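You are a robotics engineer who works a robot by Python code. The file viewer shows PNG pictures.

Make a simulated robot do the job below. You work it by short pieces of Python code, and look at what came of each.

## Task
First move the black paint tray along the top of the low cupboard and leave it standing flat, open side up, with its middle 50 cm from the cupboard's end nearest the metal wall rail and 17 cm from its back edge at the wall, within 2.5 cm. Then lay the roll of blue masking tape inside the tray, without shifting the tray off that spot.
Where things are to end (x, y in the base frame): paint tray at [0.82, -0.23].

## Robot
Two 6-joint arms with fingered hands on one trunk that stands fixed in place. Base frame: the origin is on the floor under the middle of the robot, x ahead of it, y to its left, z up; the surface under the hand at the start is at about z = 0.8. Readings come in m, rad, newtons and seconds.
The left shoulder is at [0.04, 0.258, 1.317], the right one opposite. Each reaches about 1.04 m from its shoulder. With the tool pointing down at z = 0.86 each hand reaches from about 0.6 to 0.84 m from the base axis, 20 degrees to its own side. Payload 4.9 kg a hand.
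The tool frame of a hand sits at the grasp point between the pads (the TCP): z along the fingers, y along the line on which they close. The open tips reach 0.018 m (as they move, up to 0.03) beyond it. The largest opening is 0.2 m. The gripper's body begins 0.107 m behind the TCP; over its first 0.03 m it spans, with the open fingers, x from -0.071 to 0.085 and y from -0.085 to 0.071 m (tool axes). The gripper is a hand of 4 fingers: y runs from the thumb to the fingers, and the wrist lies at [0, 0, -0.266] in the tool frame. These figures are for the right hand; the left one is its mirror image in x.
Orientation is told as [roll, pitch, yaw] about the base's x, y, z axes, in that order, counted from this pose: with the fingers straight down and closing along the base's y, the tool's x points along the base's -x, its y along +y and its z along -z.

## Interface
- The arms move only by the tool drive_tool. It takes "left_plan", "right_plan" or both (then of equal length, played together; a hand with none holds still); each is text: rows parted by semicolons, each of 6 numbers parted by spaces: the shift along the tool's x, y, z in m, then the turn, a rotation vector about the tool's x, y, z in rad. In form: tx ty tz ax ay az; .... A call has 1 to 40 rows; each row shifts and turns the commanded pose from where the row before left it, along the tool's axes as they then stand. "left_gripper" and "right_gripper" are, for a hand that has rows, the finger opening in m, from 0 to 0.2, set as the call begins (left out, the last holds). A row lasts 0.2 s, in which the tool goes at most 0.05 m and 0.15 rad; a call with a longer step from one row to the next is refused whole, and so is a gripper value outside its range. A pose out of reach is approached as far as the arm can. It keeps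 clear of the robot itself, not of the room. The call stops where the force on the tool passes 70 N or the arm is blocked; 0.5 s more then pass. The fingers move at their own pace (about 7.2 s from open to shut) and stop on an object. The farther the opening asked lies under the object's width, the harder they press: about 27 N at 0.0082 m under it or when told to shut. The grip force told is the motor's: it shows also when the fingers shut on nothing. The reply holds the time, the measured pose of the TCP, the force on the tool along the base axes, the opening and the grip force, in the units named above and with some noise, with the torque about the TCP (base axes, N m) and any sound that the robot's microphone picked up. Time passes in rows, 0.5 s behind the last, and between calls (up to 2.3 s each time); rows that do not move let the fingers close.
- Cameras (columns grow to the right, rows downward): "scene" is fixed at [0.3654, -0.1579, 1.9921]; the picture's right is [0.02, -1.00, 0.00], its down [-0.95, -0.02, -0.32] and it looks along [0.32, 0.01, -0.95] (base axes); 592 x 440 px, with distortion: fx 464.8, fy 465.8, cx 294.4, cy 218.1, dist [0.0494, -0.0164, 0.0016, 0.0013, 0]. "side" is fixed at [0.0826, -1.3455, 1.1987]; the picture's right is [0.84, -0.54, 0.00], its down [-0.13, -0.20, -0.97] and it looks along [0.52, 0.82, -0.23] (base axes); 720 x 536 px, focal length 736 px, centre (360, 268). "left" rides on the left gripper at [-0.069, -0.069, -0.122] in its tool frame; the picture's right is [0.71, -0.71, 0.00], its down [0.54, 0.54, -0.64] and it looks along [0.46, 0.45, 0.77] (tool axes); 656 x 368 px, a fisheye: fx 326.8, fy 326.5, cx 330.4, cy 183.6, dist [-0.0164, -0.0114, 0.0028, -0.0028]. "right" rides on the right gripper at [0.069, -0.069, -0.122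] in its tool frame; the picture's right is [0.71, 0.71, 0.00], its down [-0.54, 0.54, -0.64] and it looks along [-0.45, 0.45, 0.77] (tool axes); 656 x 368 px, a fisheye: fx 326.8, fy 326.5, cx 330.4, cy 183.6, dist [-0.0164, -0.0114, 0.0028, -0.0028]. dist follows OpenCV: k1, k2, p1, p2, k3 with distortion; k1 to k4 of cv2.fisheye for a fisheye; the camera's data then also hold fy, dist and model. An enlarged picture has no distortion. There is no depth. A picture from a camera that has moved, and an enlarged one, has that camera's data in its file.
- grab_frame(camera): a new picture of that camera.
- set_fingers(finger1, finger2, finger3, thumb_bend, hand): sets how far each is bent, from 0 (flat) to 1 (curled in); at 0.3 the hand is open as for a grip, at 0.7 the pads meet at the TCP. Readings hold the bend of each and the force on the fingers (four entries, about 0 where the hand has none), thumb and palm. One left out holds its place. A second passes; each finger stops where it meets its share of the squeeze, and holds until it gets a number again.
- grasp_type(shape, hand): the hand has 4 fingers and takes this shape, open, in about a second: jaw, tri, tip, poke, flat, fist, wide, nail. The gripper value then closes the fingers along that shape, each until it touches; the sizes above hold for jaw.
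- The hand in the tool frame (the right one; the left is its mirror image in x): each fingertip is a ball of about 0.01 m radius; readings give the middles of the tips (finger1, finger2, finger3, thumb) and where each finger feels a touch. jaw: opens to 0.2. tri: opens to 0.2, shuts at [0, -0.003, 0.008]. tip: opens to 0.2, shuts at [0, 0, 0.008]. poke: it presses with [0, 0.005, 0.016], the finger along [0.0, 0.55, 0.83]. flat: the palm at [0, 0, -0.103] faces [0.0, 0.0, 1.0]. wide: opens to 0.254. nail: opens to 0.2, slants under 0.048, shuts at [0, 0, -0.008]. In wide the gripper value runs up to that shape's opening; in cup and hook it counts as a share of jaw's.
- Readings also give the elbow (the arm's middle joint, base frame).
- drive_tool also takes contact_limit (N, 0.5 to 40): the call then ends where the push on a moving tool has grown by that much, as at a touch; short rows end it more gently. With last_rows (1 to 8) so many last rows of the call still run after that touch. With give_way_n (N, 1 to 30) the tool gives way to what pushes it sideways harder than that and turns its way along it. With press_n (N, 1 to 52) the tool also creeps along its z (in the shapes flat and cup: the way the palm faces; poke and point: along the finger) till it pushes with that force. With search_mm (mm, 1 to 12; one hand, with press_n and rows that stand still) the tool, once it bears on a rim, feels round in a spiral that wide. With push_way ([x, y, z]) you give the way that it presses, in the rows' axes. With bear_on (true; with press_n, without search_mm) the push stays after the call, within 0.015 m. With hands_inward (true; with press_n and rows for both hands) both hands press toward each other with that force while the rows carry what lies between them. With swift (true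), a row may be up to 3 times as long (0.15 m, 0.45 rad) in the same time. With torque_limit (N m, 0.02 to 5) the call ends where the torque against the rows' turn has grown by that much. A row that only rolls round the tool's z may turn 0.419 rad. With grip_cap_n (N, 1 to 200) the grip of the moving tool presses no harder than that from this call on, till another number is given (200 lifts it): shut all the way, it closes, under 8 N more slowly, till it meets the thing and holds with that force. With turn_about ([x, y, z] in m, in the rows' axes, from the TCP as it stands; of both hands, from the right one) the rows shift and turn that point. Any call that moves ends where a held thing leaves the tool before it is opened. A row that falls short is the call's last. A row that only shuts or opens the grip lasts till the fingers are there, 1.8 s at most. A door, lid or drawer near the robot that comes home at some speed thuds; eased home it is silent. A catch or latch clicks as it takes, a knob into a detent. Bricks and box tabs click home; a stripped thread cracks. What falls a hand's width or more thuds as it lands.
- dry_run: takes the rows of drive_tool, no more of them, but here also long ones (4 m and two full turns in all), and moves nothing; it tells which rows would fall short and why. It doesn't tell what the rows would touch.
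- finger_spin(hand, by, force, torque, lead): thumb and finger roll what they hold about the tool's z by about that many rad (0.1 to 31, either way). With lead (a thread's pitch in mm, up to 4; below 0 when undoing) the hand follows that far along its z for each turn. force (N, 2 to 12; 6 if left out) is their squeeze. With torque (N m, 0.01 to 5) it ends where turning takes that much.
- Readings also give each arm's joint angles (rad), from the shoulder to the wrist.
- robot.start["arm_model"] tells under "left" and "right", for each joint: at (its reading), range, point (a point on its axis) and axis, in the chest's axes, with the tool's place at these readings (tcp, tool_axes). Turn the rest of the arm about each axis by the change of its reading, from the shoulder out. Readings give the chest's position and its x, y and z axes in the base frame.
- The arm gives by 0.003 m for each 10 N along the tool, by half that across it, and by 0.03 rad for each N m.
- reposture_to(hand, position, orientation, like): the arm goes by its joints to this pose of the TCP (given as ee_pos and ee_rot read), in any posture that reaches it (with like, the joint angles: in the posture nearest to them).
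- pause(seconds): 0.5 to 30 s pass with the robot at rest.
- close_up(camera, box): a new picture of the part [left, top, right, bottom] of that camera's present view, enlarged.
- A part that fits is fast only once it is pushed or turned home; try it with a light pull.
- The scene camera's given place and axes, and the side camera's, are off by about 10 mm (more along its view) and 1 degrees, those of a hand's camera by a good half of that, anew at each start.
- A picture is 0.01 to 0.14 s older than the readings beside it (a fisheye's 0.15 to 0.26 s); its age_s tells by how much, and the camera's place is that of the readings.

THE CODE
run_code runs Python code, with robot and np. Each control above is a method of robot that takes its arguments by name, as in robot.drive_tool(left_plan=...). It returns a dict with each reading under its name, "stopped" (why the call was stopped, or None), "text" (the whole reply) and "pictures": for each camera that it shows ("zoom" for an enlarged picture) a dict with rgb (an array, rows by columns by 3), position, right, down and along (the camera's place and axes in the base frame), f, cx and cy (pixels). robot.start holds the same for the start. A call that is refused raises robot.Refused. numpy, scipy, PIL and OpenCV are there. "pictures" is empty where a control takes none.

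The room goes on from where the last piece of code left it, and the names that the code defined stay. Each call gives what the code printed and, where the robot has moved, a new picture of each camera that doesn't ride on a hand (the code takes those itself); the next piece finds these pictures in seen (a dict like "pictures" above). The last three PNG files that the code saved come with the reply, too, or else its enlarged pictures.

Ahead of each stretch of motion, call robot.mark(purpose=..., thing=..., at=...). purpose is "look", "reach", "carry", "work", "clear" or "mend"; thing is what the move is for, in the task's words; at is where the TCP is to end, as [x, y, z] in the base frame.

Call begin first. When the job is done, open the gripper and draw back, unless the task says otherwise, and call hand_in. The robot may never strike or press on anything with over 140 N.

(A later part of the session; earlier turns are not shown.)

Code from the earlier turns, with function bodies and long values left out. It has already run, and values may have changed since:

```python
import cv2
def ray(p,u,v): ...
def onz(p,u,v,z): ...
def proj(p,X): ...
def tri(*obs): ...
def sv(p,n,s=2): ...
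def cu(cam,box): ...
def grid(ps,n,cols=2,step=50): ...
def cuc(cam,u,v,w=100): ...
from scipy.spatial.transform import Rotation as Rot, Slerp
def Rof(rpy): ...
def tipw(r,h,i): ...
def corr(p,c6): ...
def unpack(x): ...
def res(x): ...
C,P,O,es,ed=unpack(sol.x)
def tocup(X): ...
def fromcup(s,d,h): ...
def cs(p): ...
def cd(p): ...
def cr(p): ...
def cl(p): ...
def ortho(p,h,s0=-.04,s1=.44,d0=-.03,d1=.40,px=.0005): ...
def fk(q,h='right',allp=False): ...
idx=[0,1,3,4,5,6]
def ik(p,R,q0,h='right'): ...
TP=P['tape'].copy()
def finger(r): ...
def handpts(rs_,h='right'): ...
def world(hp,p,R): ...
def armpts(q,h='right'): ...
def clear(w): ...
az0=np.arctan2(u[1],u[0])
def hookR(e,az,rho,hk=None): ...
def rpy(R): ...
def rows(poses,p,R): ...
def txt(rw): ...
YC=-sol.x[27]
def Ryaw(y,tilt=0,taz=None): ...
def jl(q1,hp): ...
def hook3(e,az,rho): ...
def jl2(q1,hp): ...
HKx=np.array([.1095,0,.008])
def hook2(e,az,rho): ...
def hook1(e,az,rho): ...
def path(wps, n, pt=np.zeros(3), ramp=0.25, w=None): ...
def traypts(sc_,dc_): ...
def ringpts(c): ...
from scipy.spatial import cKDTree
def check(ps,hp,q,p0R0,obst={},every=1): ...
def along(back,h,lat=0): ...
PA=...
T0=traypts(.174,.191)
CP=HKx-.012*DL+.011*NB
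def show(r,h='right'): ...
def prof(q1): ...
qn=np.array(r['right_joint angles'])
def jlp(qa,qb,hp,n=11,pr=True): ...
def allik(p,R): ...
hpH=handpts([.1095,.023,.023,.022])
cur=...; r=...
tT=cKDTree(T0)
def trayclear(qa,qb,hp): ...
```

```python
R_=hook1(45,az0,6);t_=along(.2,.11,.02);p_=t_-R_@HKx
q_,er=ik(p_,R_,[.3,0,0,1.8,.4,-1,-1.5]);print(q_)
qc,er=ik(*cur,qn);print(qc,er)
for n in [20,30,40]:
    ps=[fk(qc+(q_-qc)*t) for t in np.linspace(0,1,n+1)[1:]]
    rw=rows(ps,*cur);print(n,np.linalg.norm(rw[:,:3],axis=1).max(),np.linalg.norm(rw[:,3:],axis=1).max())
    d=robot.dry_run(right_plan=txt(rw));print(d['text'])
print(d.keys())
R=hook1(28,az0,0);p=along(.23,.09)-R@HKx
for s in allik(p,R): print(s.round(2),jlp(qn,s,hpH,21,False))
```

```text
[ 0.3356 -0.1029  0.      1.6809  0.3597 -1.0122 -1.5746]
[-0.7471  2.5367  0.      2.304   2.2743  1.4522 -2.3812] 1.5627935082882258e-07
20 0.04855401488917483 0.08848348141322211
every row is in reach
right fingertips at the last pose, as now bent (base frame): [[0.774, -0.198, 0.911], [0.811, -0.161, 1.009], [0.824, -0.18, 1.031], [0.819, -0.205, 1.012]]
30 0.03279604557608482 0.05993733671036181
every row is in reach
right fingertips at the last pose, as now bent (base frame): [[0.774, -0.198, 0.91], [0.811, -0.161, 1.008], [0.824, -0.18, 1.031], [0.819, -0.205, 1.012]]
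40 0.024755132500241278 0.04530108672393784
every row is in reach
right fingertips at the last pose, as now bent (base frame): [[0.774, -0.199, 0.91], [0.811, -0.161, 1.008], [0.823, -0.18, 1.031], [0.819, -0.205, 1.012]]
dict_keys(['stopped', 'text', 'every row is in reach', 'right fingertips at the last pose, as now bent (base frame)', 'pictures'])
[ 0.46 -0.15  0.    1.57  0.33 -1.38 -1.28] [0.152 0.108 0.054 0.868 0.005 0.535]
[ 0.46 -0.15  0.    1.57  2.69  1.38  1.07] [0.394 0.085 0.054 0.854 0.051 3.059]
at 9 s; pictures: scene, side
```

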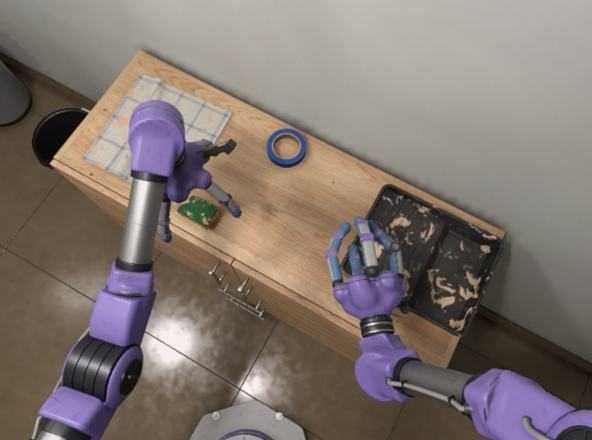

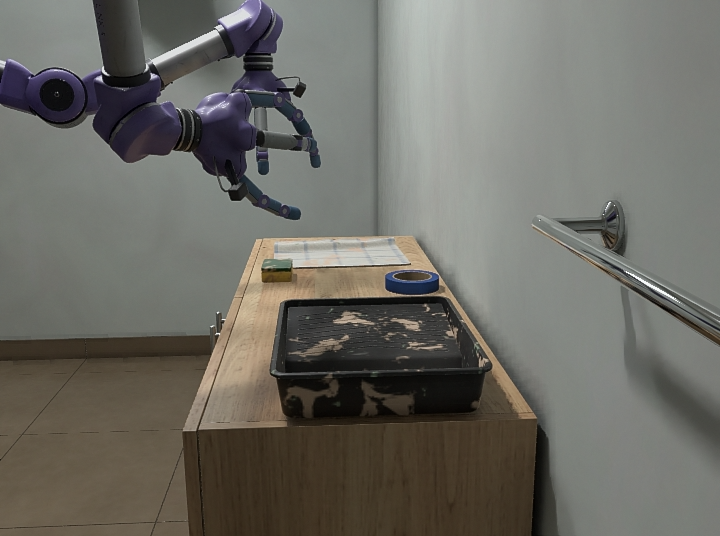

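```python
def ease(n,ramp=.25):
    t=(np.arange(n)+.5)/n;v=np.sin(np.minimum(1,np.minimum(t,1-t)/ramp)*np.pi/2);return np.cumsum(v)/v.sum()
def go(ps,**kw):
    global cur,r
    r=robot.drive_tool(right_plan=txt(rows(ps,*cur)),**kw);cur=ps[-1];show(r)
    pm=np.array(r['right_ee_pos']);Rm=Rof(r['right_ee_rot'])
    print('  err',pm-cur[0],Rot.from_matrix(Rm@cur[1].T).as_rotvec());return r
qm=qc+(q_-qc)*.74
print(qm,jlp(qc,qm,hpH,8),trayclear(qc,qm,hpH))
ps=[fk(qc+(qm-qc)*t) for t in ease(24,.15)]
d=robot.dry_run(right_plan=txt(rows(ps+[fk(qm+(q_-qm)*t) for t in np.linspace(0,1,7)[1:]]+PA[5::2],*cur)));print(d['text'])
if 'every row is in reach' in d['text']:
    robot.mark(purpose='reach',thing='roll of blue masking tape',at=[float(x) for x in PA[-1][0]])
    go(ps)
```

```text
0.0 [0.34  0.298 0.32 ] dev,wall,left,handlow,sink,rotdev [ 0.     0.263  0.212  0.999 -0.038  0.   ] z [ 0.98  0.11 -0.14] elbow [ 0.27 -0.47  1.52]
0.1 [0.341 0.278 0.37 ] dev,wall,left,handlow,sink,rotdev [ 0.054  0.242  0.232  1.05  -0.089  0.165] z [ 0.97  0.24 -0.03] elbow [ 0.21 -0.55  1.49]
0.3 [0.327 0.265 0.407] dev,wall,left,handlow,sink,rotdev [ 0.095  0.228  0.249  1.088 -0.126  0.276] z [0.94 0.32 0.07] elbow [ 0.14 -0.6   1.43]
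0.4 [0.305 0.253 0.421] dev,wall,left,handlow,sink,rotdev [ 0.116  0.216  0.273  1.102 -0.14   0.328] z [0.92 0.37 0.13] elbow [ 0.09 -0.63  1.35]
0.6 [0.288 0.237 0.41 ] dev,wall,left,handlow,sink,rotdev [ 0.116  0.2    0.291  1.091 -0.129  0.321] z [0.92 0.37 0.15] elbow [ 0.06 -0.63  1.25]
0.7 [0.283 0.216 0.378] dev,wall,left,handlow,sink,rotdev [ 0.097  0.178  0.301  1.06  -0.096  0.258] z [0.93 0.33 0.13] elbow [ 0.05 -0.6   1.16]
0.9 [0.297 0.193 0.331] dev,wall,left,handlow,sink,rotdev [ 0.058  0.157  0.29   1.013 -0.05   0.148] z [0.96 0.27 0.06] elbow [ 0.06 -0.54  1.07]
1.0 [0.336 0.175 0.281] dev,wall,left,handlow,sink,rotdev [0.    0.138 0.254 0.962 0.    0.   ] z [ 0.98  0.2  -0.04] elbow [ 0.09 -0.46  1.01]
[ 0.0541  0.5834  0.      1.8429  0.8575 -0.3715 -1.7843] [0.116 0.138 0.212 0.962 0.    0.328] 0.098
every row is in reach
right fingertips at the last pose, as now bent (base frame): [[0.952, -0.159, 0.832], [0.991, -0.111, 0.924], [1.007, -0.127, 0.947], [1.003, -0.154, 0.93]]
stopped None t 14.4
  ee_pos [0.7364, -0.3682, 1.082]
  ee_rot [-1.35, -1.413, 1.555]
  wrist_force [0.5, 0.4, -0.3]
  width 0.097
  grasp_force 0.1
  bend [0.3, 0.65, 0.65, 0.65]
  finger forces [0.0, 0.0, 0.0, 0.0, 0.0, 0.0]
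  fingertips [[0.109, -0.0002, 0.0081], [-0.0004, 0.0231, 0.0076], [-0.0231, 0.0, 0.0086], [0.0001, -0.0218, 0.0082]]
  joint angles [-1.007, 2.557, 0.0, 1.843, 2.018, 1.396, -2.208]
 > right joints allow a turn about the tool's z of: [4.712, -1.222]
  err [-0.0012  0.0004  0.0007] [ 0.0051 -0.0025 -0.0011]
at 14 s; pictures: scene, side
```

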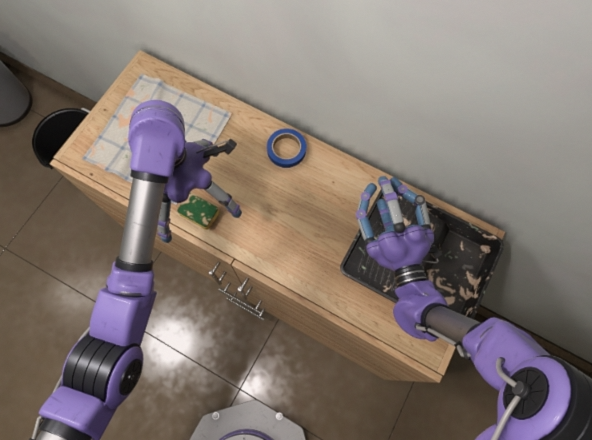

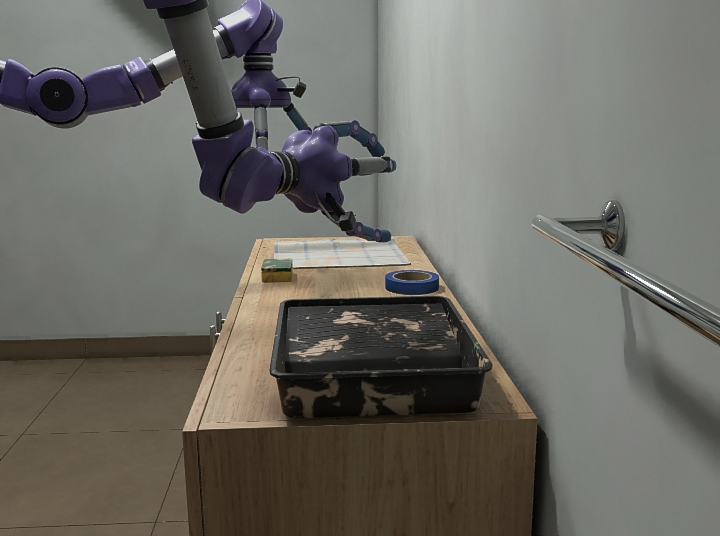

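```python
qn=np.array(r['right_joint angles'])
print('dev wall left handlow sink rotdev')
for back,lat,hh in [(.16,0,.08),(.2,0,.08),(.24,.0,.08),(.28,.0,.08),(.33,.0,.08)]:
  for e,rho in [(5,0),(15,0),(25,0),(35,0)]:
    R=hook1(e,az0,rho);t=along(back,hh,lat);p=t-R@HKx
    q,er=ik(p,R,[.4,-.1,0,1.4,.3,-1,-1.5])
    print(back,hh,e,p.round(2),q.round(2),round(er,4),jlp(qn,q,hpH,21,False),'elbow over tcp',round(fk(q,allp=True)[2][3][2]-p[2],3),'tray',trayclear(qn,q,hpH))
print(robot.dry_run(right_plan=txt(rows([fk(qm+(q_-qm)*t) for t in np.linspace(0,1,7)[1:]]+PA[5::2],*cur)))['text'])
lg=robot.grab_frame(camera='left')['pictures']['left'];sv(lg,'a.png')
grid([cu('left',[450,0,656,200])],'b.png',1)
```

```text
dev wall left handlow sink rotdev
0.16 0.08 5 [ 0.9  -0.16  0.94] [ 1.12 -0.11  0.    0.5   0.34 -1.37 -1.2 ] 0.0 [ 0.517 -0.078  0.04   0.746  0.095  0.699] elbow over tcp 0.249 tray -0.008
0.16 0.08 15 [ 0.89 -0.17  0.95] [ 0.86 -0.12  0.    0.95  0.34 -1.39 -1.21] 0.0 [ 0.379 -0.027  0.051  0.77   0.079  0.457] elbow over tcp 0.148 tray -0.009
0.16 0.08 25 [ 0.88 -0.17  0.97] [ 0.69 -0.13  0.    1.2   0.3  -1.27 -1.28] 0.0 [0.3   0.015 0.073 0.788 0.068 0.336] elbow over tcp 0.086 tray -0.011
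0.16 0.08 35 [ 0.86 -0.17  0.98] [ 0.54 -0.14  0.    1.38  0.25 -1.09 -1.37] 0.0 [0.248 0.052 0.069 0.802 0.059 0.267] elbow over tcp 0.04 tray -0.01
0.2 0.08 5 [ 0.86 -0.17  0.94] [ 0.91 -0.12  0.    0.89  0.41 -1.59 -1.13] 0.0 [ 0.398 -0.026  0.046  0.755  0.087  0.479] elbow over tcp 0.178 tray -0.012
0.2 0.08 15 [ 0.85 -0.17  0.95] [ 0.73 -0.13  0.    1.18  0.37 -1.51 -1.19] 0.0 [0.309 0.018 0.07  0.774 0.075 0.33 ] elbow over tcp 0.11 tray -0.009
0.2 0.08 25 [ 0.84 -0.17  0.97] [ 0.57 -0.14  0.    1.39  0.32 -1.36 -1.27] 0.0 [0.247 0.058 0.064 0.79  0.065 0.247] elbow over tcp 0.058 tray -0.011
0.2 0.08 35 [ 0.82 -0.17  0.98] [ 0.43 -0.15  0.    1.54  0.27 -1.16 -1.37] 0.0 [0.206 0.094 0.055 0.804 0.057 0.201] elbow over tcp 0.019 tray -0.01
0.24 0.08 5 [ 0.83 -0.17  0.94] [ 0.77 -0.13  0.    1.14  0.46 -1.73 -1.09] 0.0 [0.327 0.019 0.063 0.76  0.084 0.339] elbow over tcp 0.136 tray -0.01
0.24 0.08 15 [ 0.81 -0.17  0.95] [ 0.61 -0.14  0.    1.37  0.4  -1.61 -1.16] 0.0 [0.258 0.06  0.06  0.777 0.073 0.235] elbow over tcp 0.081 tray -0.012
0.24 0.08 25 [ 0.8  -0.18  0.97] [ 0.47 -0.15  0.    1.56  0.34 -1.44 -1.26] 0.0 [0.208 0.099 0.054 0.793 0.064 0.183] elbow over tcp 0.037 tray -0.012
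0.24 0.08 35 [ 0.78 -0.18  0.98] [ 0.33 -0.16  0.    1.69  0.29 -1.22 -1.37] 0.0 [0.178 0.118 0.058 0.806 0.055 0.162] elbow over tcp 0.003 tray -0.012
0.28 0.08 5 [ 0.79 -0.18  0.94] [ 0.65 -0.14  0.    1.34  0.5  -1.84 -1.06] 0.0 [0.276 0.058 0.057 0.763 0.082 0.23 ] elbow over tcp 0.105 tray -0.01
0.28 0.08 15 [ 0.77 -0.18  0.95] [ 0.51 -0.15  0.    1.54  0.43 -1.69 -1.15] 0.0 [0.222 0.097 0.054 0.78  0.072 0.168] elbow over tcp 0.058 tray -0.012
0.28 0.08 25 [ 0.76 -0.18  0.97] [ 0.37 -0.16  0.    1.7   0.36 -1.5  -1.26] 0.0 [0.185 0.119 0.06  0.795 0.062 0.151] elbow over tcp 0.019 tray -0.011
0.28 0.08 35 [ 0.74 -0.18  0.98] [ 0.23 -0.17  0.    1.82  0.31 -1.26 -1.38] 0.0 [0.167 0.129 0.068 0.808 0.053 0.157] elbow over tcp -0.01 tray -0.009
0.33 0.08 5 [ 0.74 -0.18  0.94] [ 0.52 -0.15  0.    1.55  0.54 -1.96 -1.02] 0.0 [0.239 0.099 0.058 0.765 0.08  0.14 ] elbow over tcp 0.076 tray -0.011
0.33 0.08 15 [ 0.72 -0.18  0.95] [ 0.39 -0.17  0.    1.73  0.45 -1.78 -1.14] 0.0 [0.202 0.122 0.068 0.781 0.069 0.134] elbow over tcp 0.036 tray -0.011
0.33 0.08 25 [ 0.71 -0.19  0.97] [ 0.25 -0.18  0.    1.87  0.38 -1.56 -1.26] 0.0 [0.179 0.132 0.078 0.796 0.059 0.164] elbow over tcp 0.003 tray -0.011
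0.33 0.08 35 [ 0.7  -0.19  0.98] [ 0.11 -0.19  0.    1.98  0.33 -1.3  -1.4 ] 0.0 [0.17  0.137 0.086 0.809 0.052 0.193] elbow over tcp -0.02 tray -0.011
right hand would fall short: row 1, 2, 3, 4, 5, 6, 7, 8, 9, 10, 11, 12 (row 1: joint 2 at its end (1 is at the shoulder); short by 0.029 m and 0.052 rad; another posture of the arm reaches the last pose)
right fingertips at the last pose, as now bent (base frame): [[0.952, -0.159, 0.832], [0.991, -0.111, 0.924], [1.007, -0.127, 0.947], [1.003, -0.154, 0.93]]
at 14 s; pictures: scene, side, a.png, b.png
```

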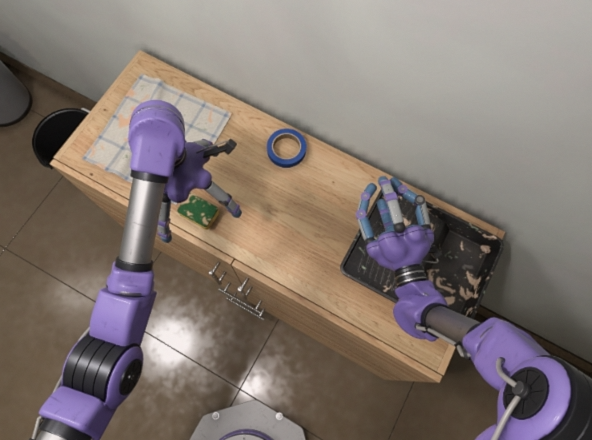

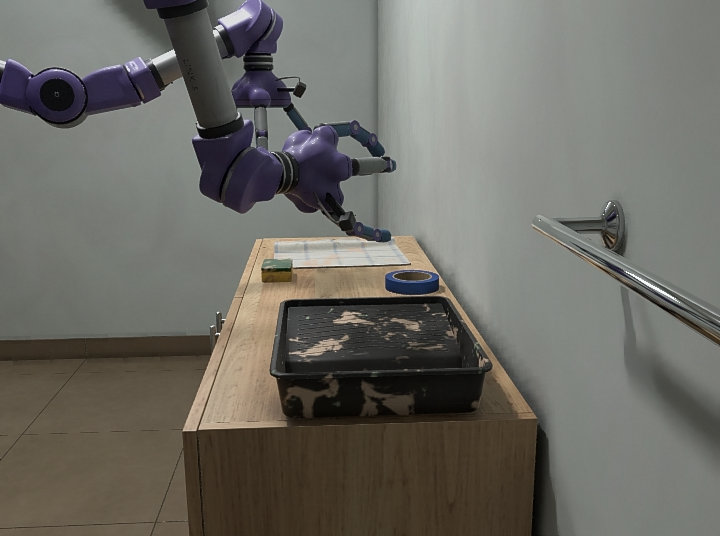

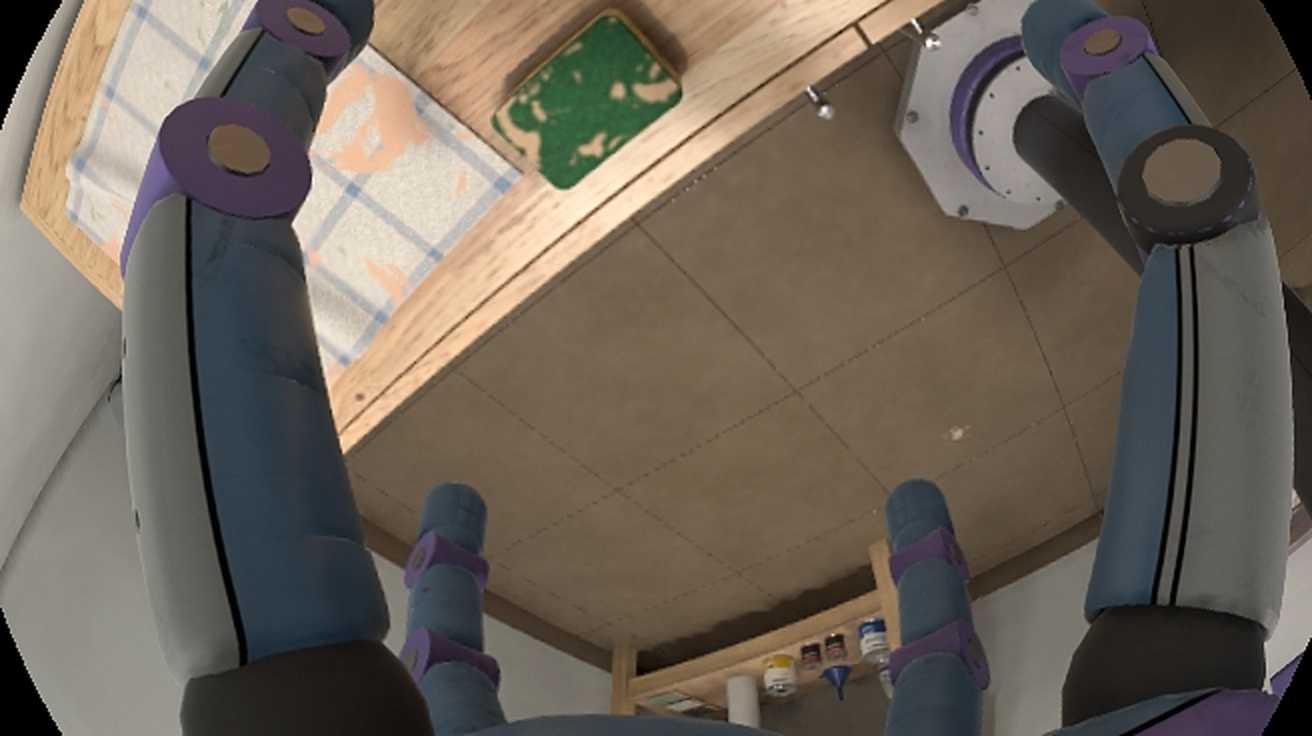

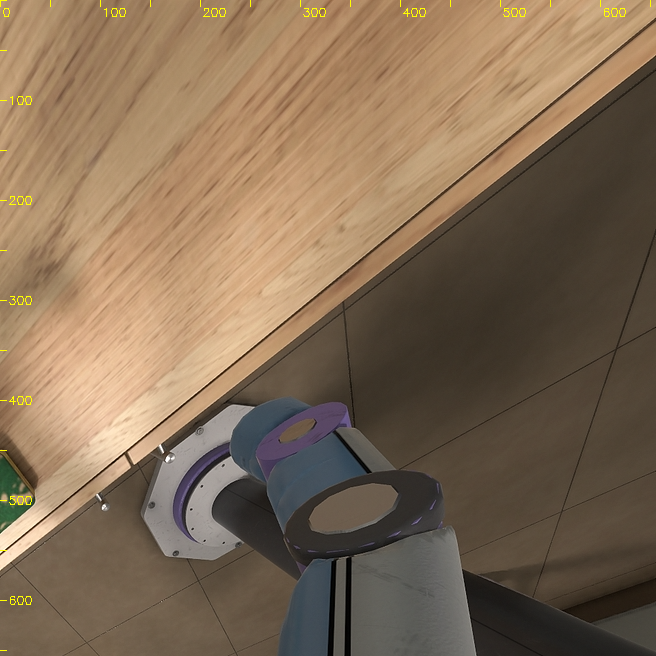

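```python
from scipy.optimize import minimize
Tn,Rn=fk(qn);qh,_=ik(*PA[-1],[.9,0,0,.5,.4,-.4,-1.8]);Th,Rh=fk(qh)
def stats(qa,qb,n=11):
    F=[fk(qa+(qb-qa)*t) for t in np.linspace(0,1,n)];T=np.array([f[0] for f in F]);Ln=np.linalg.norm(T[-1]-T[0]);d=(T[-1]-T[0])/max(Ln,1e-6);v=T-T[0]
    dev=np.linalg.norm(v-np.outer(np.clip(v@d,0,Ln),d),axis=1).max();sink=min(T[0,2],T[-1,2])-T[:,2].min()
    L=np.linalg.norm(np.diff(T,axis=0),axis=1).sum();A=sum(Rot.from_matrix(F[i][1].T@F[i+1][1]).magnitude() for i in range(n-1))
    W=np.vstack([world(hpH,*f) for f in F])
    return dev,sink,L,A,((W[:,:3]-O)@ed-W[:,3]).min(),(W[:,2]-W[:,3]).min()
def cost(x,j1):
    q=np.array([x[0],j1,0,x[1],x[2],x[3],x[4]]);dev,sink,L,A,wall,low=stats(qn,q);T,R,pts,_=fk(q,allp=True)
    c=L+.1*A+np.linalg.norm(T-Th)+.1*Rot.from_matrix(R.T@Rh).magnitude()
    pen=[dev-.13,sink-.025,.12-wall,.93-low,min(T[2],Tn[2])+.06-pts[3][2],(q[5]+.6)*.2]
    return c+300*sum(max(0,p)**2 for p in pen)
best={}
for j1 in [1.25,1.05]:
    s=minimize(cost,[-.1,1.9,0,-.9,-.6],args=(j1,),method='Nelder-Mead',options=dict(maxfev=500,xatol=.01,fatol=.001))
    x=s.x;q=np.array([x[0],j1,0,x[1],x[2],x[3],x[4]]);best[j1]=q;T,R,pts,_=fk(q,allp=True)
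    print(j1,round(s.fun,3),q.round(2),tocup(T).round(3),'z',R[:,2].round(2),'x',R[:,0].round(2),'elbow',pts[3].round(2),np.round(stats(qn,q),3))
    for s_ in allik(T,R): print('   ',s_.round(2),np.round(stats(qn,s_),3),np.abs(s_-q).max().round(2))
```

```text
1.25 0.977 [-0.18  1.25  0.    2.14 -0.   -0.58 -0.2 ] [0.258 0.207 0.364] z [ 0.99  0.05 -0.09] x [-0.08 -0.15 -0.98] elbow [ 0.05 -0.61  1.19] [0.127 0.026 0.304 1.377 0.139 0.94 ]
    [-0.18  1.25  0.    2.14 -0.   -0.58 -0.2 ] [0.127 0.026 0.304 1.377 0.139 0.94 ] 0.0
    [-0.18  1.25  0.    2.14  2.84  0.58  2.65] [0.133 0.    0.337 6.325 0.1   0.962] 2.85
    [-0.49  1.89  0.    2.14  2.32  0.86 -2.73] [0.041 0.    0.152 0.274 0.129 0.962] 2.53
    [-0.49  1.89  0.    2.14 -0.37 -0.86  0.86] [0.215 0.126 0.56  2.241 0.139 0.866] 1.06
1.05 0.976 [-0.15  1.05  0.    2.1  -0.   -0.58 -0.49] [0.248 0.194 0.337] z [ 1.   -0.01 -0.08] x [-0.08 -0.25 -0.97] elbow [ 0.04 -0.58  1.13] [0.113 0.026 0.269 1.266 0.139 0.938]
    [-0.15  1.05  0.    2.1  -0.   -0.58 -0.49] [0.113 0.026 0.269 1.266 0.139 0.938] 0.0
    [-0.15  1.05  0.    2.1   2.84  0.58  2.35] [0.144 0.    0.39  6.236 0.094 0.962] 2.85
    [-0.65  2.09  0.    2.1   2.23  1.11 -2.7 ] [0.018 0.    0.114 0.237 0.134 0.962] 2.23
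    [-0.65  2.09  0.    2.1  -0.31 -1.11  1.04] [0.252 0.174 0.652 2.548 0.139 0.831] 1.54
at 14 s; pictures: none, as the robot has not moved
```

```python
warm=[np.array([-.49,1.89,0,2.14,-.37,-.86,.86])]
def ikfast(p,R,q):
    q=q.copy()
    for it in range(25):
        T,Rt,pts,ax=fk(q,allp=True);e=np.r_[p-T,.3*Rot.from_matrix(R@Rt.T).as_rotvec()]
        if np.linalg.norm(e)<2e-5: break
        J=np.array([np.r_[np.cross(ax[i],T-pts[i]),.3*ax[i]] for i in idx]).T
        dq=J.T@np.linalg.solve(J@J.T+1e-6*np.eye(6),e);q[idx]+=dq*min(1,.3/np.abs(dq).max())
    return q
def cost2(x,j1):
    q=np.array([x[0],j1,0,x[1],x[2],x[3],x[4]]);dev,sink,L,A,wall,low=stats(qn,q,9);T,R,pts,_=fk(q,allp=True)
    w=warm[0].copy();w[1]=np.pi-j1;w[3]=x[1];qf=ikfast(T,R,w)
    if qf[1]>1.6 and qf[5]<0: warm[0]=qf
    d2,s2,_,_,w2,l2=stats(qn,qf,9)
    c=L+.1*A+np.linalg.norm(T-Th)+.1*Rot.from_matrix(R.T@Rh).magnitude()
    pen=[dev-.15,sink-.025,.12-wall,.93-low,min(T[2],Tn[2])+.06-pts[3][2],(q[5]+.35)*.2,d2-.18,s2-.04,.1-w2,.91-l2]
    return c+300*sum(max(0,p)**2 for p in pen)
import time
for j1 in [1.3]:
    t0=time.time()
    s=minimize(cost2,[-.1,2.14,0.2,-.4,-.4],args=(j1,),method='Nelder-Mead',options=dict(maxfev=400,xatol=.01,fatol=.001,initial_simplex=np.array([-.1,2.14,0.2,-.4,-.4])+np.vstack([np.zeros(5),np.diag([.1,.1,.4,.1,.4])])))
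    x=s.x;q=np.array([x[0],j1,0,x[1],x[2],x[3],x[4]]);best[j1]=q;T,R,pts,_=fk(q,allp=True)
    print(j1,round(s.fun,3),q.round(2),tocup(T).round(3),'z',R[:,2].round(2),'x',R[:,0].round(2),'elbow',pts[3].round(2),np.round(stats(qn,q),3),time.time()-t0)
    for s_ in allik(T,R): print('   ',s_.round(2),np.round(stats(qn,s_),3),np.abs(s_-q).max().round(2))
    print(jlp(qn,q,hpH,7));print(jlp(q,q_,hpH,9))
```

```text
1.3 0.627 [-0.09  1.3   0.    2.02  1.23 -0.54 -1.32] [0.272 0.22  0.308] z [ 0.86  0.3  -0.41] x [-0.36 -0.23 -0.91] elbow [ 0.06 -0.62  1.21] [0.016 0.    0.106 0.523 0.139 0.962] 0.6616005897521973
    [-0.09  1.3   0.    2.02  1.23 -0.54 -1.32] [0.016 0.    0.106 0.523 0.139 0.962] 0.0
    [-0.09  1.3   0.    2.02 -2.19  0.54  1.55] [0.217 0.061 0.608 2.567 0.139 0.924] 3.42
    [-0.4   1.84  0.    2.02 -0.18 -0.17  0.29] [0.135 0.042 0.337 1.485 0.139 0.934] 1.61
0.0 [0.335 0.175 0.281] dev,wall,left,handlow,sink,rotdev [0.    0.139 0.255 0.962 0.    0.   ] z [ 0.98  0.2  -0.03] elbow [ 0.32 -0.46  1.46]
0.2 [0.311 0.179 0.298] dev,wall,left,handlow,sink,rotdev [ 0.014  0.142  0.282  0.978 -0.017  0.072] z [ 0.95  0.28 -0.12] elbow [ 0.26 -0.52  1.46]
0.3 [0.29  0.192 0.307] dev,wall,left,handlow,sink,rotdev [ 0.015  0.155  0.298  0.987 -0.026  0.125] z [ 0.92  0.34 -0.19] elbow [ 0.19 -0.57  1.45]
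0.5 [0.276 0.208 0.307] dev,wall,left,handlow,sink,rotdev [ 0.008  0.171  0.305  0.989 -0.027  0.151] z [ 0.89  0.38 -0.26] elbow [ 0.14 -0.61  1.41]
0.7 [0.268 0.221 0.304] dev,wall,left,handlow,sink,rotdev [ 0.005  0.184  0.308  0.988 -0.024  0.143] z [ 0.86  0.39 -0.33] elbow [ 0.09 -0.63  1.35]
0.8 [0.267 0.225 0.303] dev,wall,left,handlow,sink,rotdev [ 0.009  0.188  0.307  0.987 -0.022  0.093] z [ 0.85  0.36 -0.38] elbow [ 0.07 -0.63  1.29]
1.0 [0.272 0.22  0.308] dev,wall,left,handlow,sink,rotdev [ 0.     0.183  0.303  0.994 -0.027  0.   ] z [ 0.86  0.3  -0.41] elbow [ 0.06 -0.62  1.21]
[0.015 0.139 0.255 0.962 0.    0.151]
0.0 [0.272 0.22  0.308] dev,wall,left,handlow,sink,rotdev [ 0.     0.183  0.303  0.994 -0.094  0.   ] z [ 0.86  0.3  -0.41] elbow [ 0.06 -0.62  1.21]
0.1 [0.27  0.198 0.296] dev,wall,left,handlow,sink,rotdev [ 0.024  0.161  0.312  0.982 -0.083  0.059] z [ 0.9   0.25 -0.37] elbow [ 0.07 -0.59  1.15]
0.2 [0.276 0.181 0.281] dev,wall,left,handlow,sink,rotdev [ 0.045  0.144  0.308  0.965 -0.067  0.103] z [ 0.92  0.2  -0.33] elbow [ 0.08 -0.56  1.1 ]
0.4 [0.291 0.168 0.262] dev,wall,left,handlow,sink,rotdev [ 0.061  0.132  0.294  0.945 -0.048  0.129] z [ 0.93  0.16 -0.32] elbow [ 0.09 -0.52  1.05]
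0.5 [0.318 0.161 0.242] dev,wall,left,handlow,sink,rotdev [ 0.071  0.125  0.271  0.926 -0.029  0.138] z [ 0.94  0.13 -0.31] elbow [ 0.11 -0.47  1.01]
0.6 [0.356 0.16  0.225] dev,wall,left,handlow,sink,rotdev [ 0.072  0.125  0.238  0.908 -0.011  0.13 ] z [ 0.94  0.11 -0.32] elbow [ 0.13 -0.41  0.99]
0.8 [0.405 0.166 0.212] dev,wall,left,handlow,sink,rotdev [0.062 0.131 0.192 0.896 0.001 0.103] z [ 0.93  0.1  -0.34] elbow [ 0.15 -0.35  0.97]
0.9 [0.464 0.18  0.208] dev,wall,left,handlow,sink,rotdev [0.038 0.145 0.135 0.893 0.006 0.06 ] z [ 0.92  0.11 -0.37] elbow [ 0.18 -0.29  0.97]
1.0 [0.531 0.203 0.213] dev,wall,left,handlow,sink,rotdev [0.    0.168 0.07  0.899 0.    0.   ] z [ 0.91  0.14 -0.4 ] elbow [ 0.19 -0.22  0.98]
[0.072 0.125 0.07  0.893 0.006 0.138]
at 14 s; pictures: none, as the robot has not moved
```

```python
qt=best[1.3];T,R=fk(qt)
robot.mark(purpose='mend',thing='roll of blue masking tape',at=[float(x) for x in T])
try:
    r=robot.reposture_to(hand='right',position=[float(x) for x in T],orientation=[float(x) for x in rpy(R)],like=[float(x) for x in qt]);show(r);cur=(T,R);print(T,rpy(R))
except robot.Refused as ex: print('refused',ex)
```

```text
stopped None t 18.8
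  ee_pos [0.6667, -0.4028, 1.1089]
  ee_rot [-0.214, -1.136, 0.564]
  wrist_force [0.2, 0.1, -0.3]
  width 0.097
  grasp_force 0.0
  bend [0.3, 0.65, 0.65, 0.65]
  finger forces [0.0, 0.0, 0.0, 0.0, 0.0, 0.1]
  fingertips [[0.109, -0.0002, 0.0081], [-0.0004, 0.0231, 0.0076], [-0.0231, 0.0, 0.0086], [0.0001, -0.0218, 0.0082]]
  joint angles [-0.098, 1.307, 0.0, 2.016, 1.222, -0.531, -1.311]
[ 0.6674 -0.4025  1.1077] [-0.2199 -1.1339  0.5728]
at 19 s; pictures: scene, side
```

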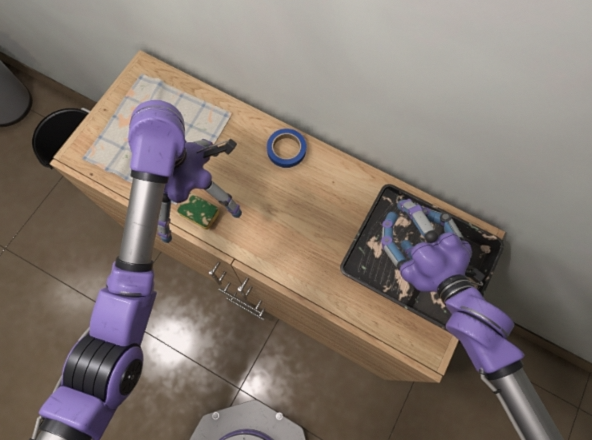

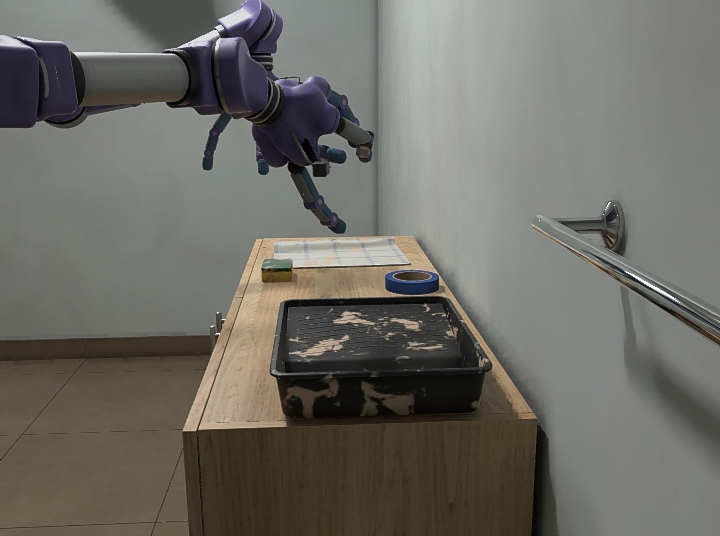

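```python
qn=np.array(r['right_joint angles'])
t0_=cur[0]+cur[1]@HKx
Rhk=hook1(41,az0,12)
PA=path([(t0_,cur[1]),(along(.075,.09,.045),hook1(42,az0+.03,11)),(along(.026,.056,.003),hook1(41.3,az0,12)),(along(.019,.032),Rhk)],26,HKx,w=[1,1.3,2.5],ramp=.3)
q=check(PA,hpH,qn,cur,{'tray':T0,'ring':ringpts(TP)},2)
print(robot.dry_run(right_plan=txt(rows(PA,*cur)))['text'])
for sp,e in [(.455,18),(.455,8),(.43,12),(.43,5)]:
    park=fromcup(sp,.379,.025);dv=park-TP;dv[2]=0;dv/=np.linalg.norm(dv)
    c0=PA[-1][0]+Rhk@CP
    PB=path([(c0,Rhk),(TP+dv*.040,Rhk),((TP+park)/2+dv*.038,hook1((41+e)/2,az0,4)),(park+dv*.038,hook1(e,az0,0))],14,CP,w=[2,1,1])
    print(sp,e,ik(*PB[-1],[.2,-.2,0,1.8,.3,-1.5,-1.3])[0].round(2),robot.dry_run(right_plan=txt(rows(PA+PB,*cur)))['text'])
```

```text
rows 26 max step 0.027 0.008
0 [-0.06  1.25  0.    2.01  1.24 -0.59 -1.34] 0.0 wall,left [0.182, 0.301] low 0.193 {'tray': 0.149, 'ring': 0.4}
2 [ 0.07  0.99  0.    1.98  1.23 -0.83 -1.41] 0.0 wall,left [0.172, 0.285] low 0.188 {'tray': 0.14, 'ring': 0.377}
4 [ 0.2   0.72  0.    1.91  1.15 -1.03 -1.48] 0.0 wall,left [0.154, 0.258] low 0.177 {'tray': 0.119, 'ring': 0.336}
6 [ 0.32  0.48  0.    1.81  1.03 -1.14 -1.55] 0.0 wall,left [0.134, 0.225] low 0.152 {'tray': 0.098, 'ring': 0.285}
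8 [ 0.41  0.31  0.    1.69  0.9  -1.15 -1.62] 0.0 wall,left [0.114, 0.197] low 0.143 {'tray': 0.094, 'ring': 0.234}
10 [ 0.48  0.18  0.    1.56  0.78 -1.11 -1.69] 0.0 wall,left [0.096, 0.174] low 0.13 {'tray': 0.107, 'ring': 0.185}
12 [ 0.56  0.09  0.    1.41  0.66 -1.03 -1.74] 0.0 wall,left [0.08, 0.15] low 0.113 {'tray': 0.129, 'ring': 0.139}
14 [ 0.63  0.02  0.    1.25  0.56 -0.93 -1.78] 0.0 wall,left [0.065, 0.136] low 0.096 {'tray': 0.133, 'ring': 0.097}
16 [ 0.72 -0.04  0.    1.07  0.46 -0.82 -1.8 ] 0.0 wall,left [0.053, 0.11] low 0.079 {'tray': 0.137, 'ring': 0.061}
18 [ 0.83 -0.08  0.    0.83  0.35 -0.67 -1.82] 0.0 wall,left [0.043, 0.079] low 0.061 {'tray': 0.153, 'ring': 0.036}
20 [ 0.93 -0.1   0.    0.61  0.29 -0.53 -1.84] 0.0 wall,left [0.036, 0.066] low 0.044 {'tray': 0.162, 'ring': 0.021}
22 [ 0.99 -0.1   0.    0.47  0.3  -0.44 -1.89] 0.0 wall,left [0.033, 0.065] low 0.03 {'tray': 0.159, 'ring': 0.012}
24 [ 1.02 -0.1   0.    0.4   0.31 -0.39 -1.92] 0.0 wall,left [0.032, 0.065] low 0.022 {'tray': 0.157, 'ring': 0.007}
25 [ 1.02 -0.1   0.    0.39  0.31 -0.39 -1.93] 0.0 wall,left [0.032, 0.065] low 0.021 {'tray': 0.157, 'ring': 0.006}
every row is in reach
right fingertips at the last pose, as now bent (base frame): [[0.951, -0.159, 0.832], [0.991, -0.111, 0.925], [1.007, -0.128, 0.948], [1.003, -0.154, 0.931]]
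0.455 18 [ 0.16 -0.29  0.    1.84  0.27 -1.55 -1.29] right hand would fall short: row 35, 36, 37, 38, 39, 40 (row 35: the arm would meet the robot's body; short by 0.018 m and 0.017 rad; no clear posture reaches the last pose from here; it does with the tool turned by [0.122, 0.192, 0.122] rad about the base axes)
right fingertips at the last pose, as now bent (base frame): [[0.595, -0.164, 0.821], [0.676, -0.132, 0.891], [0.696, -0.153, 0.906], [0.681, -0.177, 0.891]]
0.455 8 [ 0.29 -0.25  0.    1.69  0.35 -1.77 -1.15] right hand would fall short: row 36, 37, 38, 39, 40 (row 36: the arm would meet the robot's body; short by 0.006 m and 0.017 rad; no clear posture reaches the last pose from here; it does with the tool turned by [0.14, 0.209, 0.087] rad about the base axes)
right fingertips at the last pose, as now bent (base frame): [[0.594, -0.164, 0.818], [0.686, -0.131, 0.873], [0.708, -0.152, 0.884], [0.691, -0.176, 0.873]]
0.43 12 [ 0.21 -0.2   0.    1.81  0.39 -1.72 -1.19] right hand would fall short: row 37, 38, 39, 40 (row 37: the arm would meet the robot's body; short by 0.029 m and 0.035 rad; no clear posture reaches the last pose from here; it does with the tool turned by [-0.035, 0.262, 0.0] rad about the base axes)
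right fingertips at the last pose, as now bent (base frame): [[0.582, -0.188, 0.819], [0.67, -0.156, 0.88], [0.692, -0.177, 0.893], [0.675, -0.2, 0.88]]
0.43 5 [ 0.3  -0.19  0.    1.7   0.45 -1.86 -1.1 ] right hand would fall short: row 38, 39, 40 (row 38: the arm would meet the robot's body; short by 0.01 m and 0.017 rad; no clear posture reaches the last pose from here; it does with the tool turned by [-0.035, 0.262, 0.0] rad about the base axes)
right fingertips at the last pose, as now bent (base frame): [[0.582, -0.188, 0.818], [0.676, -0.155, 0.867], [0.699, -0.176, 0.877], [0.681, -0.2, 0.867]]
at 19 s; pictures: scene, side
```

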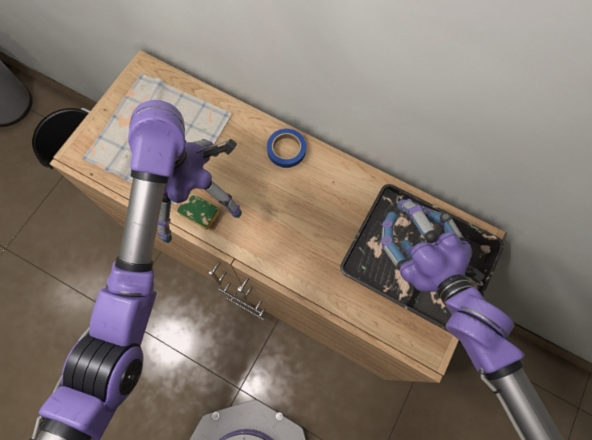

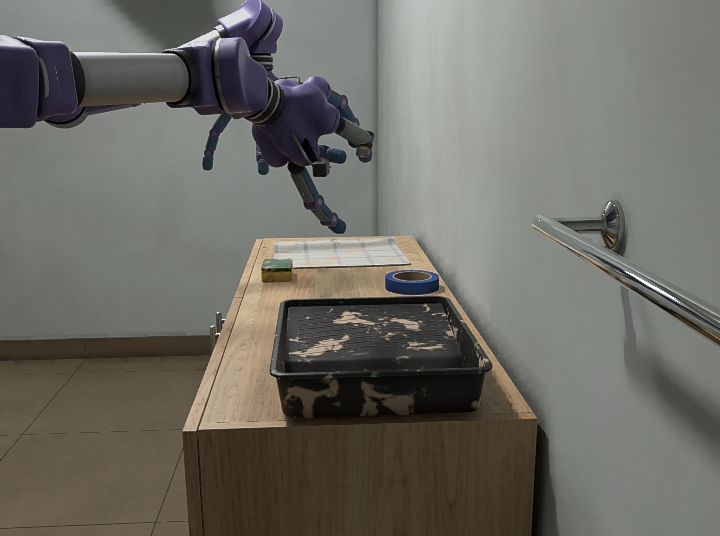

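```python
def mkdrag(c0,sp,dp,e,daz,n):
    park=fromcup(sp,dp,.025);dv=park-TP;dv[2]=0;dv/=np.linalg.norm(dv)
    return path([(c0,Rhk),(TP+dv*.040,Rhk),((TP+park)/2+dv*.038,hook1((41+e)/2,az0+daz/2,5)),(park+dv*.038,hook1(e,az0+daz,0))],n,CP,w=[2,1,1])
PB=mkdrag(c0,.395,.379,18,.25,10)
q=check(PB,hpH,q,PA[-1],{'tray':T0},1)
Rpush=Ryaw(YC+np.pi/4)
PINCH=np.array([0,0,.018])
Rpick=Ryaw(YC+.3,10);Rplace=Ryaw(YC+1.25,10)
rest=[(PB[-1][0]+[0.02,-.01,.09],PB[-1][1]),(fromcup(.2,.27,.16),Ryaw(YC+np.pi/4,18)),(fromcup(-.09,.192,.12),Rpush),(fromcup(-.09,.192,.06),Rpush),(fromcup(.255,.17,.06),Rpush),(fromcup(.24,.18,.13),Rpush),
(fromcup(.395,.379,.11)-Rpick@PINCH,Rpick),(fromcup(.395,.379,.0135)-Rpick@PINCH,Rpick),(fromcup(.395,.379,.10)-Rpick@PINCH,Rpick),(fromcup(.405,.19,.10)-Rplace@PINCH,Rplace),(fromcup(.405,.19,.018)-Rplace@PINCH,Rplace)]
q=check(rest,handpts([.146,.08,.146,.08]),q,PB[-1])
print(robot.dry_run(right_plan=txt(rows(PA[1::2]+PB+rest,*cur)))['text'])
```

```text
rows 10 max step 0.05 0.071
0 [ 0.98 -0.11  0.    0.46  0.3  -0.41 -1.91] 0.0 wall,left [0.037, 0.062] low 0.016 {'tray': 0.152}
1 [ 0.83 -0.11  0.    0.73  0.3  -0.58 -1.82] 0.0 wall,left [0.057, 0.057] low 0.016 {'tray': 0.14}
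2 [ 0.68 -0.1   0.    1.01  0.35 -0.79 -1.75] 0.0 wall,left [0.09, 0.063] low 0.015 {'tray': 0.117}
3 [ 0.55 -0.09  0.    1.24  0.42 -1.   -1.67] 0.0 wall,left [0.128, 0.081] low 0.014 {'tray': 0.093}
4 [ 0.45 -0.08  0.    1.42  0.48 -1.17 -1.61] 0.0 wall,left [0.166, 0.081] low 0.013 {'tray': 0.074}
5 [ 0.36 -0.07  0.    1.56  0.54 -1.3  -1.55] 0.0 wall,left [0.201, 0.086] low 0.012 {'tray': 0.064}
6 [ 0.27 -0.06  0.    1.7   0.59 -1.43 -1.5 ] 0.0 wall,left [0.236, 0.103] low 0.012 {'tray': 0.062}
7 [ 0.19 -0.05  0.    1.82  0.65 -1.54 -1.45] 0.0 wall,left [0.271, 0.124] low 0.011 {'tray': 0.057}
8 [ 0.13 -0.04  0.    1.91  0.69 -1.63 -1.42] 0.0 wall,left [0.3, 0.136] low 0.01 {'tray': 0.065}
9 [ 0.1  -0.03  0.    1.94  0.7  -1.66 -1.4 ] 0.0 wall,left [0.311, 0.141] low 0.01 {'tray': 0.069}
rows 11 max step 0.346 0.95
0 [ 0.27  0.01  0.    1.99  0.86 -1.94 -1.21] 0.0 wall,left [0.246, 0.093] low 0.096 {}
1 [ 0.27  0.74  0.    1.83  1.56 -2.11 -0.92] 0.0 wall,left [0.165, 0.324] low 0.12 {}
2 [ 0.42  0.99  0.    1.14  1.63 -2.15 -1.46] 0.0 wall,left [0.078, 0.618] low 0.092 {}
3 [ 0.4   0.92  0.    1.06  1.49 -2.01 -1.58] 0.0 wall,left [0.078, 0.61] low 0.032 {}
4 [ 0.77  0.3   0.    0.97  0.99 -2.19 -1.25] 0.0 wall,left [0.056, 0.314] low 0.032 {}
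5 [ 0.77  0.34  0.    1.14  1.24 -2.5  -1.02] 0.0 wall,left [0.066, 0.308] low 0.102 {}
6 [ 0.35 -0.17  0.    1.85  0.94 -2.73 -0.26] 0.0 wall,left [0.236, 0.126] low 0.1 {}
7 [ 0.24 -0.15  0.    1.73  0.63 -2.27 -0.58] 0.0 wall,left [0.236, 0.14] low 0.003 {}
8 [ 0.34 -0.17  0.    1.84  0.89 -2.66 -0.31] 0.0 wall,left [0.236, 0.13] low 0.09 {}
9 [ 0.82  0.13  0.    1.05  0.99 -2.19 -1.57] 0.0 wall,left [0.101, 0.193] low 0.09 {}
10 [ 0.78  0.12  0.    0.92  0.84 -1.93 -1.75] 0.0 wall,left [0.101, 0.206] low 0.008 {}
right hand would fall short: row 31, 32 (row 31: the arm would meet the robot's body; short by 0.089 m and 0.0 rad; another posture of the arm reaches the last pose)
right fingertips at the last pose, as now bent (base frame): [[0.678, -0.374, 0.809], [0.741, -0.285, 0.828], [0.774, -0.286, 0.832], [0.772, -0.318, 0.828]]
at 19 s; pictures: scene, side
```

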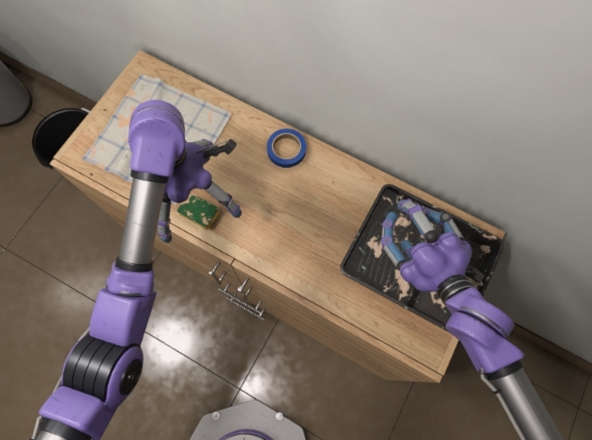

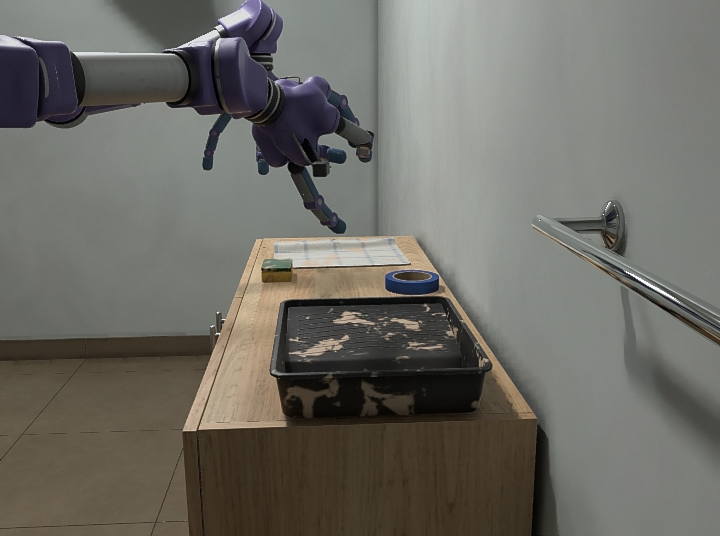

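```python
ok=False
for sp,yw,tl in [(.39,.6,6),(.385,.6,7),(.38,.65,7)]:
    PB=mkdrag(c0,sp,.379,18,.22,10);Rpick=Ryaw(YC+yw,tl)
    rest=[(PB[-1][0]+[0.02,-.01,.09],PB[-1][1]),(fromcup(.24,.18,.13),Rpush),(fromcup(sp,.379,.10)-Rpick@PINCH,Rpick),(fromcup(sp,.379,.0135)-Rpick@PINCH,Rpick),(fromcup(sp+.008,.383,.0135)-Rpick@PINCH,Rpick)]
    t=robot.dry_run(right_plan=txt(rows(PA[1::2]+PB+rest,*cur)))['text'].split('\n')[0]
    print(sp,yw,tl,[ik(*x,[.3,-.1,0,1.7,.8,-2.4,-.5])[0].round(2) for x in rest[2:4]],t);ok|='every row' in t
if ok:
    robot.mark(purpose='reach',thing='roll of blue masking tape',at=[float(x) for x in PA[-1][0]])
    go(PA)
    a=cuc('side',412,270,120);b=cuc('scene',286,150,100);c=cu('right',[380,0,656,160])
    ims=[]
    for p,cc in((a,cd),(b,cs),(c,cr)):
        p=dict(p);im=p['rgb'].copy()
        for X,col in((tipw(r,'right',0),(255,0,0)),(TP,(0,255,0))):
            uv=proj(cc(p),X)[0];cv2.circle(im,(int(uv[0]),int(uv[1])),3,col,-1)
        p['rgb']=im;ims.append(p)
    grid(ims,'a.png')
```

```text
0.39 0.6 6 [array([ 0.38, -0.11,  0.  ,  1.79,  1.19, -2.86, -0.39]), array([ 0.29, -0.09,  0.  ,  1.69,  0.81, -2.38, -0.77])] right hand would fall short: row 26 (row 26: joint 5 at its end (1 is at the shoulder); short by 0.033 m and 0.017 rad; another posture of the arm reaches the last pose)
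0.385 0.6 7 [array([ 0.37, -0.09,  0.  ,  1.81,  1.19, -2.85, -0.4 ]), array([ 0.27, -0.08,  0.  ,  1.71,  0.81, -2.36, -0.79])] every row is in reach
0.38 0.65 7 [array([ 0.36, -0.07,  0.  ,  1.82,  1.23, -2.86, -0.43]), array([ 0.26, -0.07,  0.  ,  1.72,  0.84, -2.37, -0.83])] every row is in reach
stopped None t 24.5
  ee_pos [0.9895, -0.1345, 0.9323]
  ee_rot [-0.282, -1.069, 0.519]
  wrist_force [0.6, -0.1, 0.0]
  width 0.097
  grasp_force 0.0
  bend [0.3, 0.65, 0.65, 0.65]
  finger forces [0.1, 0.0, 0.0, 0.0, 0.0, 0.0]
  fingertips [[0.109, -0.0002, 0.0081], [-0.0004, 0.0231, 0.0076], [-0.0231, 0.0, 0.0086], [0.0001, -0.0218, 0.0082]]
  joint angles [1.021, -0.103, 0.0, 0.387, 0.326, -0.386, -1.941]
 > right joints allow a turn about the tool's z of: [4.887, -1.047]
  err [-0.0006 -0.0004  0.0005] [ 0.0027 -0.0002  0.003 ]
at 24 s; pictures: scene, side, a.png
```

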